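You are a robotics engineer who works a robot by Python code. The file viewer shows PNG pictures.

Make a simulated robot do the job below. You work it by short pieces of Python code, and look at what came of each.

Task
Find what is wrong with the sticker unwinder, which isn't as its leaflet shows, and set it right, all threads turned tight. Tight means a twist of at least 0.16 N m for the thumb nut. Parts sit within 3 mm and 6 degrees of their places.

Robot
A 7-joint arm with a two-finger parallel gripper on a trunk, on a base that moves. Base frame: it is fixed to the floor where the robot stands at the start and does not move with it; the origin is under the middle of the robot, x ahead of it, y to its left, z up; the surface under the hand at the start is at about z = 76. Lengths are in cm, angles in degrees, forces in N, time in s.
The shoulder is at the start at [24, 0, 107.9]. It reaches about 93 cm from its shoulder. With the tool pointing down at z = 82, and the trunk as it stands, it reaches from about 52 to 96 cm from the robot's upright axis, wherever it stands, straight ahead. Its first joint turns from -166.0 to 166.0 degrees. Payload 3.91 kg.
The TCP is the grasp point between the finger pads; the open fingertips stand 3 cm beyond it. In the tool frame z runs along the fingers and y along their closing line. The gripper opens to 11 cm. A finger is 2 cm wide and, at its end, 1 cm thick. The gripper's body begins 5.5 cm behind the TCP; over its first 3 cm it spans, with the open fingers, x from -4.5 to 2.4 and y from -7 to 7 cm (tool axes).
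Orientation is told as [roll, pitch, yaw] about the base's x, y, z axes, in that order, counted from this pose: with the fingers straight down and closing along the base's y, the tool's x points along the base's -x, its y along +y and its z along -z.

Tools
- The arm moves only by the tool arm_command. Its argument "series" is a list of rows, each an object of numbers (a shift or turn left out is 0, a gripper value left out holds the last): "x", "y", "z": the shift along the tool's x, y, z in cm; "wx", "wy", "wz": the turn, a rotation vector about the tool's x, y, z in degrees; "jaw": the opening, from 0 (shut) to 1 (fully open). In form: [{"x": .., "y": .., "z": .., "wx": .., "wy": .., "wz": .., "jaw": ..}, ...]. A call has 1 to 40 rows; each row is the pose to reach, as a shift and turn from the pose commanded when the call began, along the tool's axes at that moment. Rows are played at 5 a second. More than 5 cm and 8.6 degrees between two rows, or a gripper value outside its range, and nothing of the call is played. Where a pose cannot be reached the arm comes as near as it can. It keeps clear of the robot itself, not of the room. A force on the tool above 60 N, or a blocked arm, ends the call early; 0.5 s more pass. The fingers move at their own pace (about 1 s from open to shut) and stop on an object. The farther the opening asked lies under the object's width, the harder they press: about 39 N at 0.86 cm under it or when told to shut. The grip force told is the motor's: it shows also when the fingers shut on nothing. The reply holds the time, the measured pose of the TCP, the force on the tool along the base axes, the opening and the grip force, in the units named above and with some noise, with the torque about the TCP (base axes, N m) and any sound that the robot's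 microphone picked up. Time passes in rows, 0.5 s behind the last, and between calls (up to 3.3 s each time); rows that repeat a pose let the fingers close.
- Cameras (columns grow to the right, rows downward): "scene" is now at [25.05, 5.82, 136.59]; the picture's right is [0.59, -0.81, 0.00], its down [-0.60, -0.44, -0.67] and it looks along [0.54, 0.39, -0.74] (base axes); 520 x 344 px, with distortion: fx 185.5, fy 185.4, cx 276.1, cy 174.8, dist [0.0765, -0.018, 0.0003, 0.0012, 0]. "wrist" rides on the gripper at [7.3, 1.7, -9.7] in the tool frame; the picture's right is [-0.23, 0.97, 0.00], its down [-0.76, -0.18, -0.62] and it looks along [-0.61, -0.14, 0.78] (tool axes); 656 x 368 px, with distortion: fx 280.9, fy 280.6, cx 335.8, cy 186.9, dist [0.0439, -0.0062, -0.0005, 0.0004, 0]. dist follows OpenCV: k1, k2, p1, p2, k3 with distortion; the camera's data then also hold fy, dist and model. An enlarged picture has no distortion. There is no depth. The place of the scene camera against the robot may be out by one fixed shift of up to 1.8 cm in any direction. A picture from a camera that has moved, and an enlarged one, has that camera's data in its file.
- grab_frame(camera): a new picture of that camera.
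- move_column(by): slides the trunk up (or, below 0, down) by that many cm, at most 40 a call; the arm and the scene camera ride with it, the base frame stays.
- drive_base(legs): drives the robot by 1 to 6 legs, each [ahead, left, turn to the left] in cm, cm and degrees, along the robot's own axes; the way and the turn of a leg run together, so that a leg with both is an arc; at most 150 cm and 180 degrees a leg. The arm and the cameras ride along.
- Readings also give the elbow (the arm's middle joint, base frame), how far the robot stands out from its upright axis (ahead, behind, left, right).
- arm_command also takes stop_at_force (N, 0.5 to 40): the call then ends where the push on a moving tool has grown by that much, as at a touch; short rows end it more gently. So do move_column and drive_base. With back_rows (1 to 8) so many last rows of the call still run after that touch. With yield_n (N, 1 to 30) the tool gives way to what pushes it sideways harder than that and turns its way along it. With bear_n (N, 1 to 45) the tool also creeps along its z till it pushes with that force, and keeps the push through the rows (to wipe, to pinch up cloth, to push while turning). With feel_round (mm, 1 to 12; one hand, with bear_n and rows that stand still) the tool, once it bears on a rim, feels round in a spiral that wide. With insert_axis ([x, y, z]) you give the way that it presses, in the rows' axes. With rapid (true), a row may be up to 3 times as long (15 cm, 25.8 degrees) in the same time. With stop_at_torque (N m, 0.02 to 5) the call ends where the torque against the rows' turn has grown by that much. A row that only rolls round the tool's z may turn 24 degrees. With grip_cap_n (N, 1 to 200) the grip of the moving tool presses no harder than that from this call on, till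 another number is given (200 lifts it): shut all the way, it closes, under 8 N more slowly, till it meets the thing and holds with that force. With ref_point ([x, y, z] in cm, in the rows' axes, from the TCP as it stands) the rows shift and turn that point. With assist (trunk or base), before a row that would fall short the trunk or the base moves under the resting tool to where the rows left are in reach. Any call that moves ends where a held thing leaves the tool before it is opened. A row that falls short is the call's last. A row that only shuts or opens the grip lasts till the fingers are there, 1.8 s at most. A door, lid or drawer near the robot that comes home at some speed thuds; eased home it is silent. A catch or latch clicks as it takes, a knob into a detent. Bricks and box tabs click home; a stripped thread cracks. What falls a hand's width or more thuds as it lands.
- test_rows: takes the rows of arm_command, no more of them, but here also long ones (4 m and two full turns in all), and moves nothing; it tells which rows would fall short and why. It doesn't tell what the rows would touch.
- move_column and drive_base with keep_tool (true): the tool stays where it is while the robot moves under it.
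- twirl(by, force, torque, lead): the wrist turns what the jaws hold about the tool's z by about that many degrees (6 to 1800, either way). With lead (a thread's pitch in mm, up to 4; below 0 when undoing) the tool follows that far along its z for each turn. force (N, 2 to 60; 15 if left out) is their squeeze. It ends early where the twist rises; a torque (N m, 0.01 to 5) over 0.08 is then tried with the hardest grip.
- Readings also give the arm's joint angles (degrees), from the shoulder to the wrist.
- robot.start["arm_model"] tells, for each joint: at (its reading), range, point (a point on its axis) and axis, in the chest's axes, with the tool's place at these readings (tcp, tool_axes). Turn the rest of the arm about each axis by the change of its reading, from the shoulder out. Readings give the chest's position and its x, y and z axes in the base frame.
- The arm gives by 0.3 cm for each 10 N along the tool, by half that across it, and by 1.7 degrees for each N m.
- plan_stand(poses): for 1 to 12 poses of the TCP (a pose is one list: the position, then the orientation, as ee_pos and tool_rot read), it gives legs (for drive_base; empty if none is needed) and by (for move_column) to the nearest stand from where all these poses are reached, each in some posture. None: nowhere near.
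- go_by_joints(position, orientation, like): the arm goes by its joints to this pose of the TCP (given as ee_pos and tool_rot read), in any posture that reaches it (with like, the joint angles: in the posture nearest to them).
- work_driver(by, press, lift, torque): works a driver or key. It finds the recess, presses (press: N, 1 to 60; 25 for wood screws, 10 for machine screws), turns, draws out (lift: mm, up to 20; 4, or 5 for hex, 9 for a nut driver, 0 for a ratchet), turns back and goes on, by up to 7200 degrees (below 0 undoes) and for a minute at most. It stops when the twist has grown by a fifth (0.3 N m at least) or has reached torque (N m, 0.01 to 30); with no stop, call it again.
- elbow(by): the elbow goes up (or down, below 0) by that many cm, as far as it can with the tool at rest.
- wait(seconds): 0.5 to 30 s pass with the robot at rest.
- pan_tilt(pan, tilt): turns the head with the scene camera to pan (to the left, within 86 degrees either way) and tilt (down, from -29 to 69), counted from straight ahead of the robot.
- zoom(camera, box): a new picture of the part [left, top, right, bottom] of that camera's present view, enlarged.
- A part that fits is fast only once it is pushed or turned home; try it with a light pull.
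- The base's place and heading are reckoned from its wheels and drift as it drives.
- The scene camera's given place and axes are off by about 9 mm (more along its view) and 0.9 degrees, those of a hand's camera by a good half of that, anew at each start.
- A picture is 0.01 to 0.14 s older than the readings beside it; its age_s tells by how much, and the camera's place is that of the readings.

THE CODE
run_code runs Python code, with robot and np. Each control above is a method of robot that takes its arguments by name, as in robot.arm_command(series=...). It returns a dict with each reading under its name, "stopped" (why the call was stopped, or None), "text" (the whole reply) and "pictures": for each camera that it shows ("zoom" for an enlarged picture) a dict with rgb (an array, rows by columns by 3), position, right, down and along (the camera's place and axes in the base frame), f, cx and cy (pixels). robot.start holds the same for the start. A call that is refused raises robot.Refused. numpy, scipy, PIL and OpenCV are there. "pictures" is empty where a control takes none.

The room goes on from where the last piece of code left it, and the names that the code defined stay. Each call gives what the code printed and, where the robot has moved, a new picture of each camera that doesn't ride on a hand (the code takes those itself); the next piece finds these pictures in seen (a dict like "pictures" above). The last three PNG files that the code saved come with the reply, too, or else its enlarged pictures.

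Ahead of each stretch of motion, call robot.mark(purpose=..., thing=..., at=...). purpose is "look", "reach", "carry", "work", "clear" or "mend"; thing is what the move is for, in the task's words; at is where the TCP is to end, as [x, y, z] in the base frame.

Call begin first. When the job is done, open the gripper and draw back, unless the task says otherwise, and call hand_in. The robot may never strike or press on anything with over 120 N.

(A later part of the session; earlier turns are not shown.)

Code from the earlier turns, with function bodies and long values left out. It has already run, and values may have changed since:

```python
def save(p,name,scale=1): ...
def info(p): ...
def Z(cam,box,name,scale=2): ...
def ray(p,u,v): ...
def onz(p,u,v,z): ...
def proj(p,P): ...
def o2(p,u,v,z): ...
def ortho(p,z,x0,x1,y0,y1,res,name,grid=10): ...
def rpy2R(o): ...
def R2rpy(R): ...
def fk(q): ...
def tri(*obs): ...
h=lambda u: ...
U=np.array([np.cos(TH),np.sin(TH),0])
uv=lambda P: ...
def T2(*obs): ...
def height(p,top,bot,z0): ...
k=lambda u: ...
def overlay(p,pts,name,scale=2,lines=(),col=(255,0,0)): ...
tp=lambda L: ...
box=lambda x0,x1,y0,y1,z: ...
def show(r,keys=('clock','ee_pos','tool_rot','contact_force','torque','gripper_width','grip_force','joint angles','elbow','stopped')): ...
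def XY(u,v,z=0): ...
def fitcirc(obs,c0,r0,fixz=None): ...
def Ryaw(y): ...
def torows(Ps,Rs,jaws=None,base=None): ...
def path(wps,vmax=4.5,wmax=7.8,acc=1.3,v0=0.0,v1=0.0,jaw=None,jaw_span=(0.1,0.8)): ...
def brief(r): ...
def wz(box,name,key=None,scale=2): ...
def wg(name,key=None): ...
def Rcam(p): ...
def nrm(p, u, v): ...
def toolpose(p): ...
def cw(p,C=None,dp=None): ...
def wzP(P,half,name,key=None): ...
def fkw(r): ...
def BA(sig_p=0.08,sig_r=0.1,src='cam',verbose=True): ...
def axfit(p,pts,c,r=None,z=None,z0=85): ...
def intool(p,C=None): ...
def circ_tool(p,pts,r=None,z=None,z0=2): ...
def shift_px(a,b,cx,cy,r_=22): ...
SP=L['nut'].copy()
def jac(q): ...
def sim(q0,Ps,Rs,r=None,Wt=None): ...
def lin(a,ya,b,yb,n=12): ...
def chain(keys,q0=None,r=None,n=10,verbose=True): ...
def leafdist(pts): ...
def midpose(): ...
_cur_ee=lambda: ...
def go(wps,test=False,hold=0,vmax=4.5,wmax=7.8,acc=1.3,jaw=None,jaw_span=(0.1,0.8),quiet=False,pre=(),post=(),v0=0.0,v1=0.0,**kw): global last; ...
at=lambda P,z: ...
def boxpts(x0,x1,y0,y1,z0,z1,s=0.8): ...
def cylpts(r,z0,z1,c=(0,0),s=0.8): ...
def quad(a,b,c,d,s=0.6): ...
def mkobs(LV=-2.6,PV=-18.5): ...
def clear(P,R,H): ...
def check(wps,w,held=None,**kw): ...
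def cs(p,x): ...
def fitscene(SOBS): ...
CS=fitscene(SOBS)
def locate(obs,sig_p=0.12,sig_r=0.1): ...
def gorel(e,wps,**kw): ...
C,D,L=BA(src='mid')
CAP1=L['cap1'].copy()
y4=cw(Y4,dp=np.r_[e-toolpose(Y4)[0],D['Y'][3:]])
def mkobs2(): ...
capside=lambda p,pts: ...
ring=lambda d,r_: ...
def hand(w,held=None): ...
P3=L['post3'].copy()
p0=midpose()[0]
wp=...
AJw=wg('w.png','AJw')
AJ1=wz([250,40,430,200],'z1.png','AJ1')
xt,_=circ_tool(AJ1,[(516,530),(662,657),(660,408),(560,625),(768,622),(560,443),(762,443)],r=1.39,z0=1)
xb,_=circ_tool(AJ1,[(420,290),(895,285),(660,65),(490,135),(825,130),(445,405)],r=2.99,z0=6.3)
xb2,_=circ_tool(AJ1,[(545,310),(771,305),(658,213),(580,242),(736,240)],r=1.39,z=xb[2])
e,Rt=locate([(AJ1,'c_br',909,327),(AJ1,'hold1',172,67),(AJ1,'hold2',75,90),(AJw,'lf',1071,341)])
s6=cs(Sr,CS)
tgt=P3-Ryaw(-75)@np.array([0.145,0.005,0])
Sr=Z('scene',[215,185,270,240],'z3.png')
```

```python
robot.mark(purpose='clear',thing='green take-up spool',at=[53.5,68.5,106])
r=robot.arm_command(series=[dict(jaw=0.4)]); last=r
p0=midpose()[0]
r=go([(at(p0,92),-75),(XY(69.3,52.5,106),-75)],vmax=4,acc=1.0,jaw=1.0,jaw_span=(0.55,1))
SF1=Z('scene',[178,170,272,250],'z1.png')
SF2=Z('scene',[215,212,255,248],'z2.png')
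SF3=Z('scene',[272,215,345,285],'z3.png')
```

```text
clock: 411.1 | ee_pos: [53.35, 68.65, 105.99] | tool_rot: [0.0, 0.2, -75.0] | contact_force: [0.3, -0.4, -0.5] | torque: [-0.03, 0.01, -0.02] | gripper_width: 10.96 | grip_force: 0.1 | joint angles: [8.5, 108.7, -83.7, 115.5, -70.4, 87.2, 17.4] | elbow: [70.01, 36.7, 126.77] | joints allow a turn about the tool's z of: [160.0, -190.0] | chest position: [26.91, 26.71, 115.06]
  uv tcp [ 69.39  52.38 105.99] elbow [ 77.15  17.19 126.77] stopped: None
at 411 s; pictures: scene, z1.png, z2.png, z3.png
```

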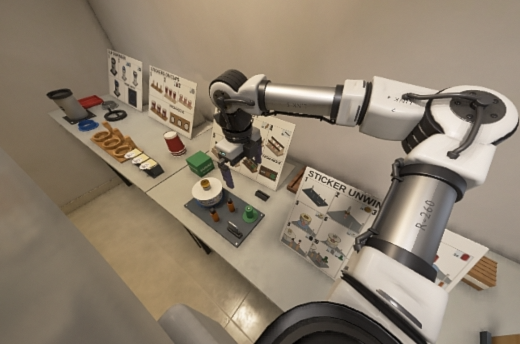

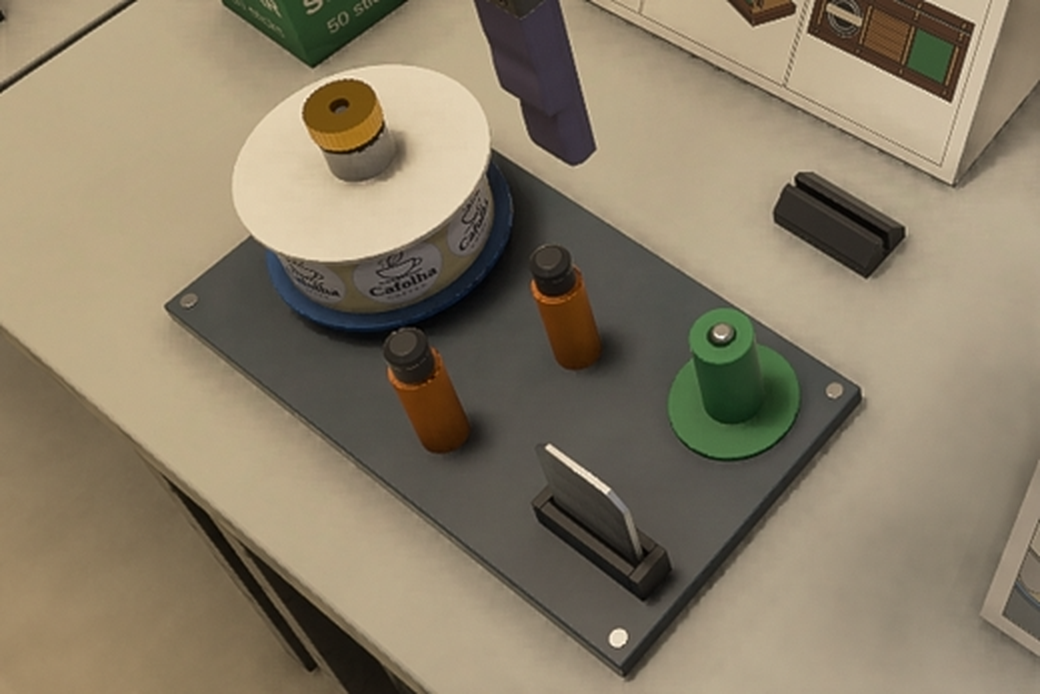

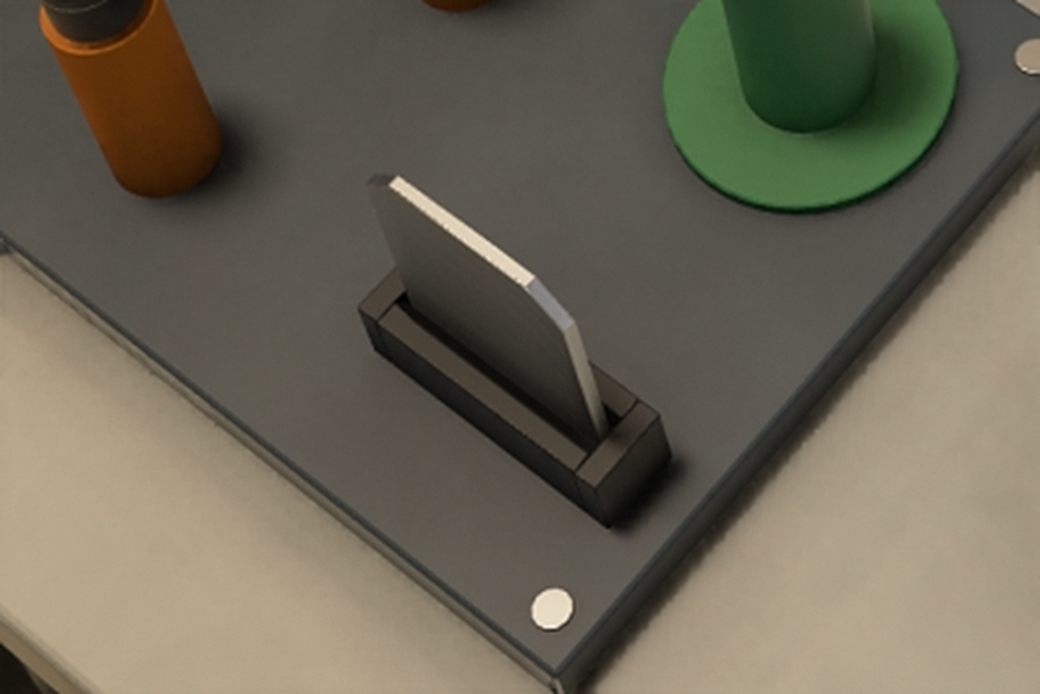

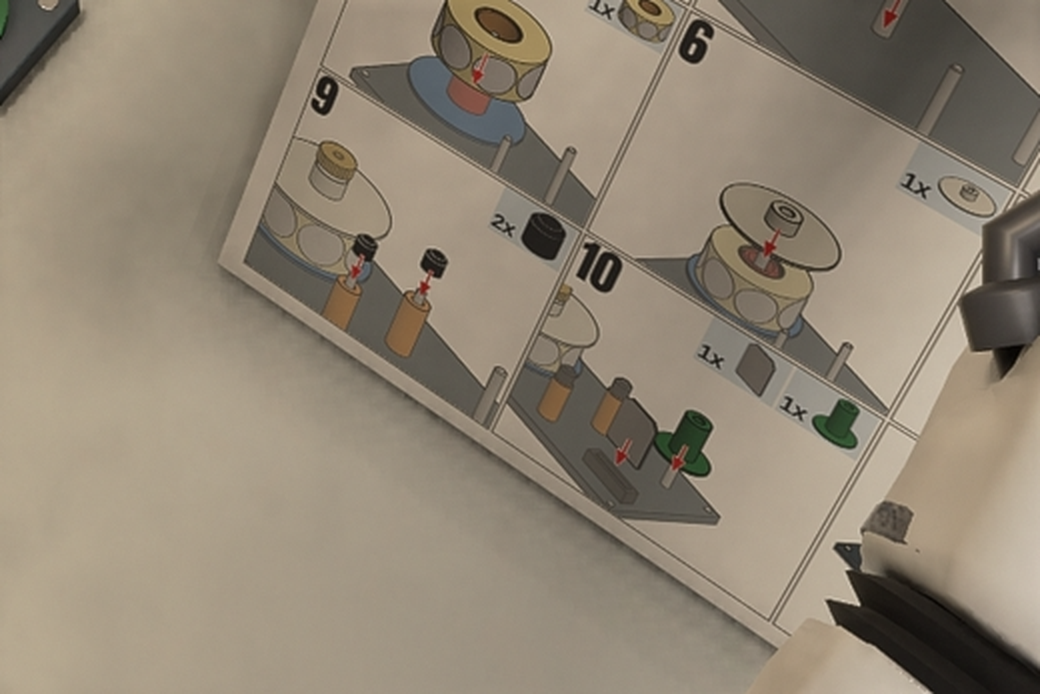

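```python
sf=cs(SF1,CS)
for n,(u_,v_),c in(('nut',(340,105),SP),('cap1',(406,344),CAP1),('cap2',(549,260),L['cap2'])): print(n,'now',axfit(sf,[(u_,v_)],c,r=0,z0=85)[0])
print('spool top',axfit(sf,[(689,337),(755,333),(722,308),(722,362)],P3,r=1.39,z0=82.6))
sb=cs(SF2,CS); ub=uv(o2(sb,600,487,78.9))[0]+0.55
for u_,v_ in((368,182),(390,181),(527,284),(565,324)):
    o,d=ray(sb,h(u_),h(v_)); print('blade',uv(o+d*(ub-o@U)/(d@U)))
Z('scene',[40,80,190,185],'z1.png'); Z('scene',[440,250,520,344],'z2.png'); wg('w.png');
```

```text
nut now [87.87]
cap1 now [84.72]
cap2 now [84.65]
spool top (array([83.01]), np.float64(0.121))
blade [60.65 56.2  84.2 ]
blade [60.65 55.45 85.02]
blade [60.65 52.23 84.75]
blade [60.65 51.47 84.12]
at 411 s; pictures: z1.png, z2.png, w.png
```

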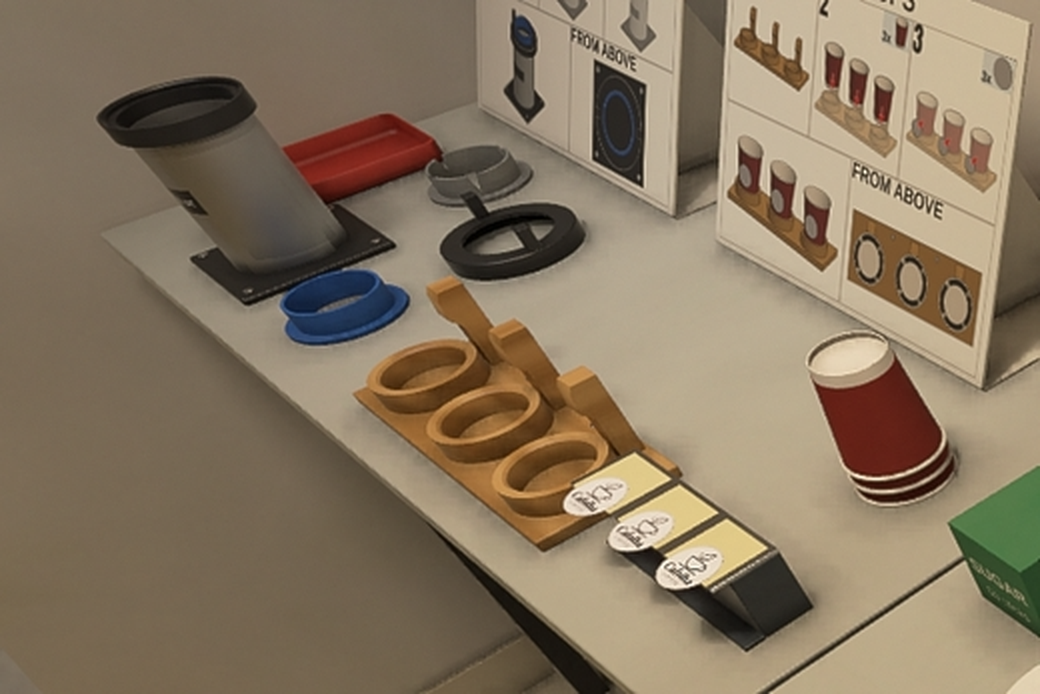

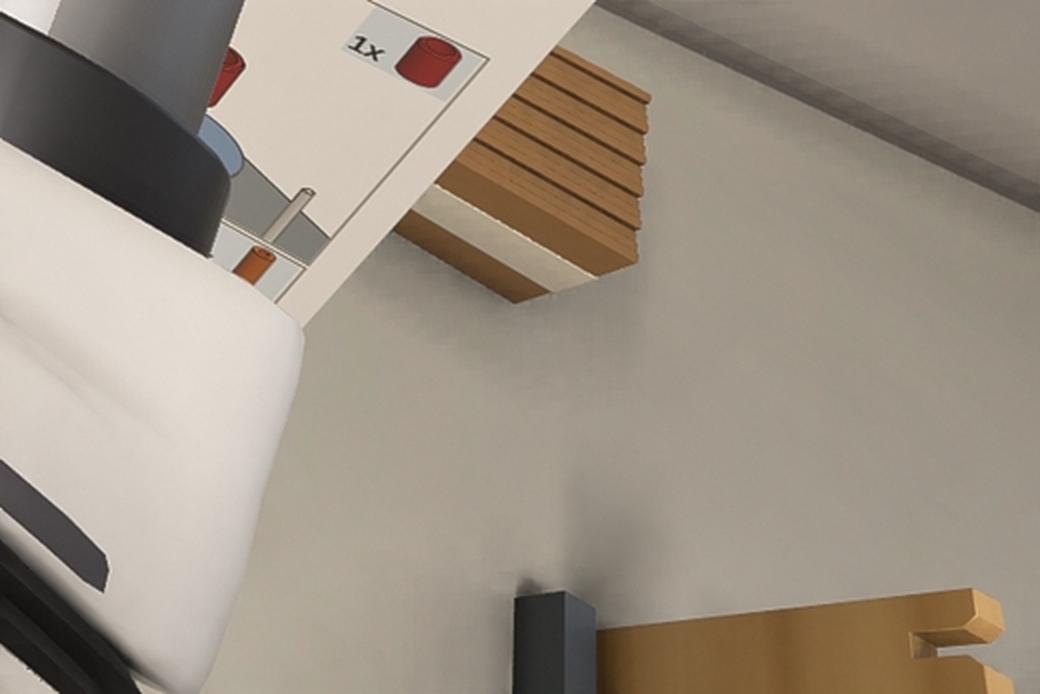

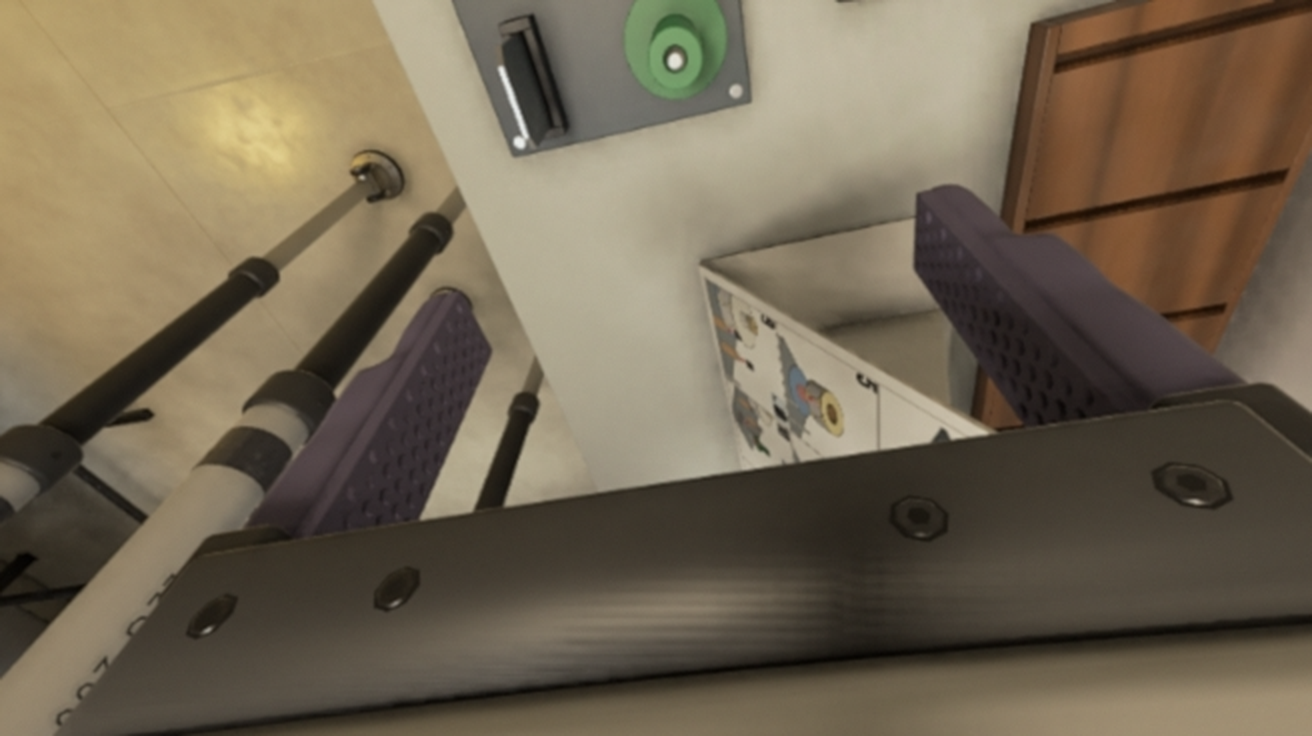

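```python
print('plate screws z',axfit(sb,[(552,609)],L['scr_fr'],r=0,z0=77.2)[0],axfit(sb,[(1035,56)],L['scr_br'],r=0,z0=77.2)[0])
print('flange lower edge',axfit(sb,[(800,213),(730,199),(880,190)],P3,r=3.0,z0=77.2))
print('roller foot',axfit(sb,[(160,197),(125,187),(205,177)],CAP1,r=1.1,z0=77.2))
```

```text
plate screws z [77.43] [77.36]
flange lower edge (array([77.46]), np.float64(0.08))
roller foot (array([77.45]), np.float64(0.016))
at 411 s; pictures: none, as the robot has not moved
```

Request:
hand_in()

```text
Handed in.
```

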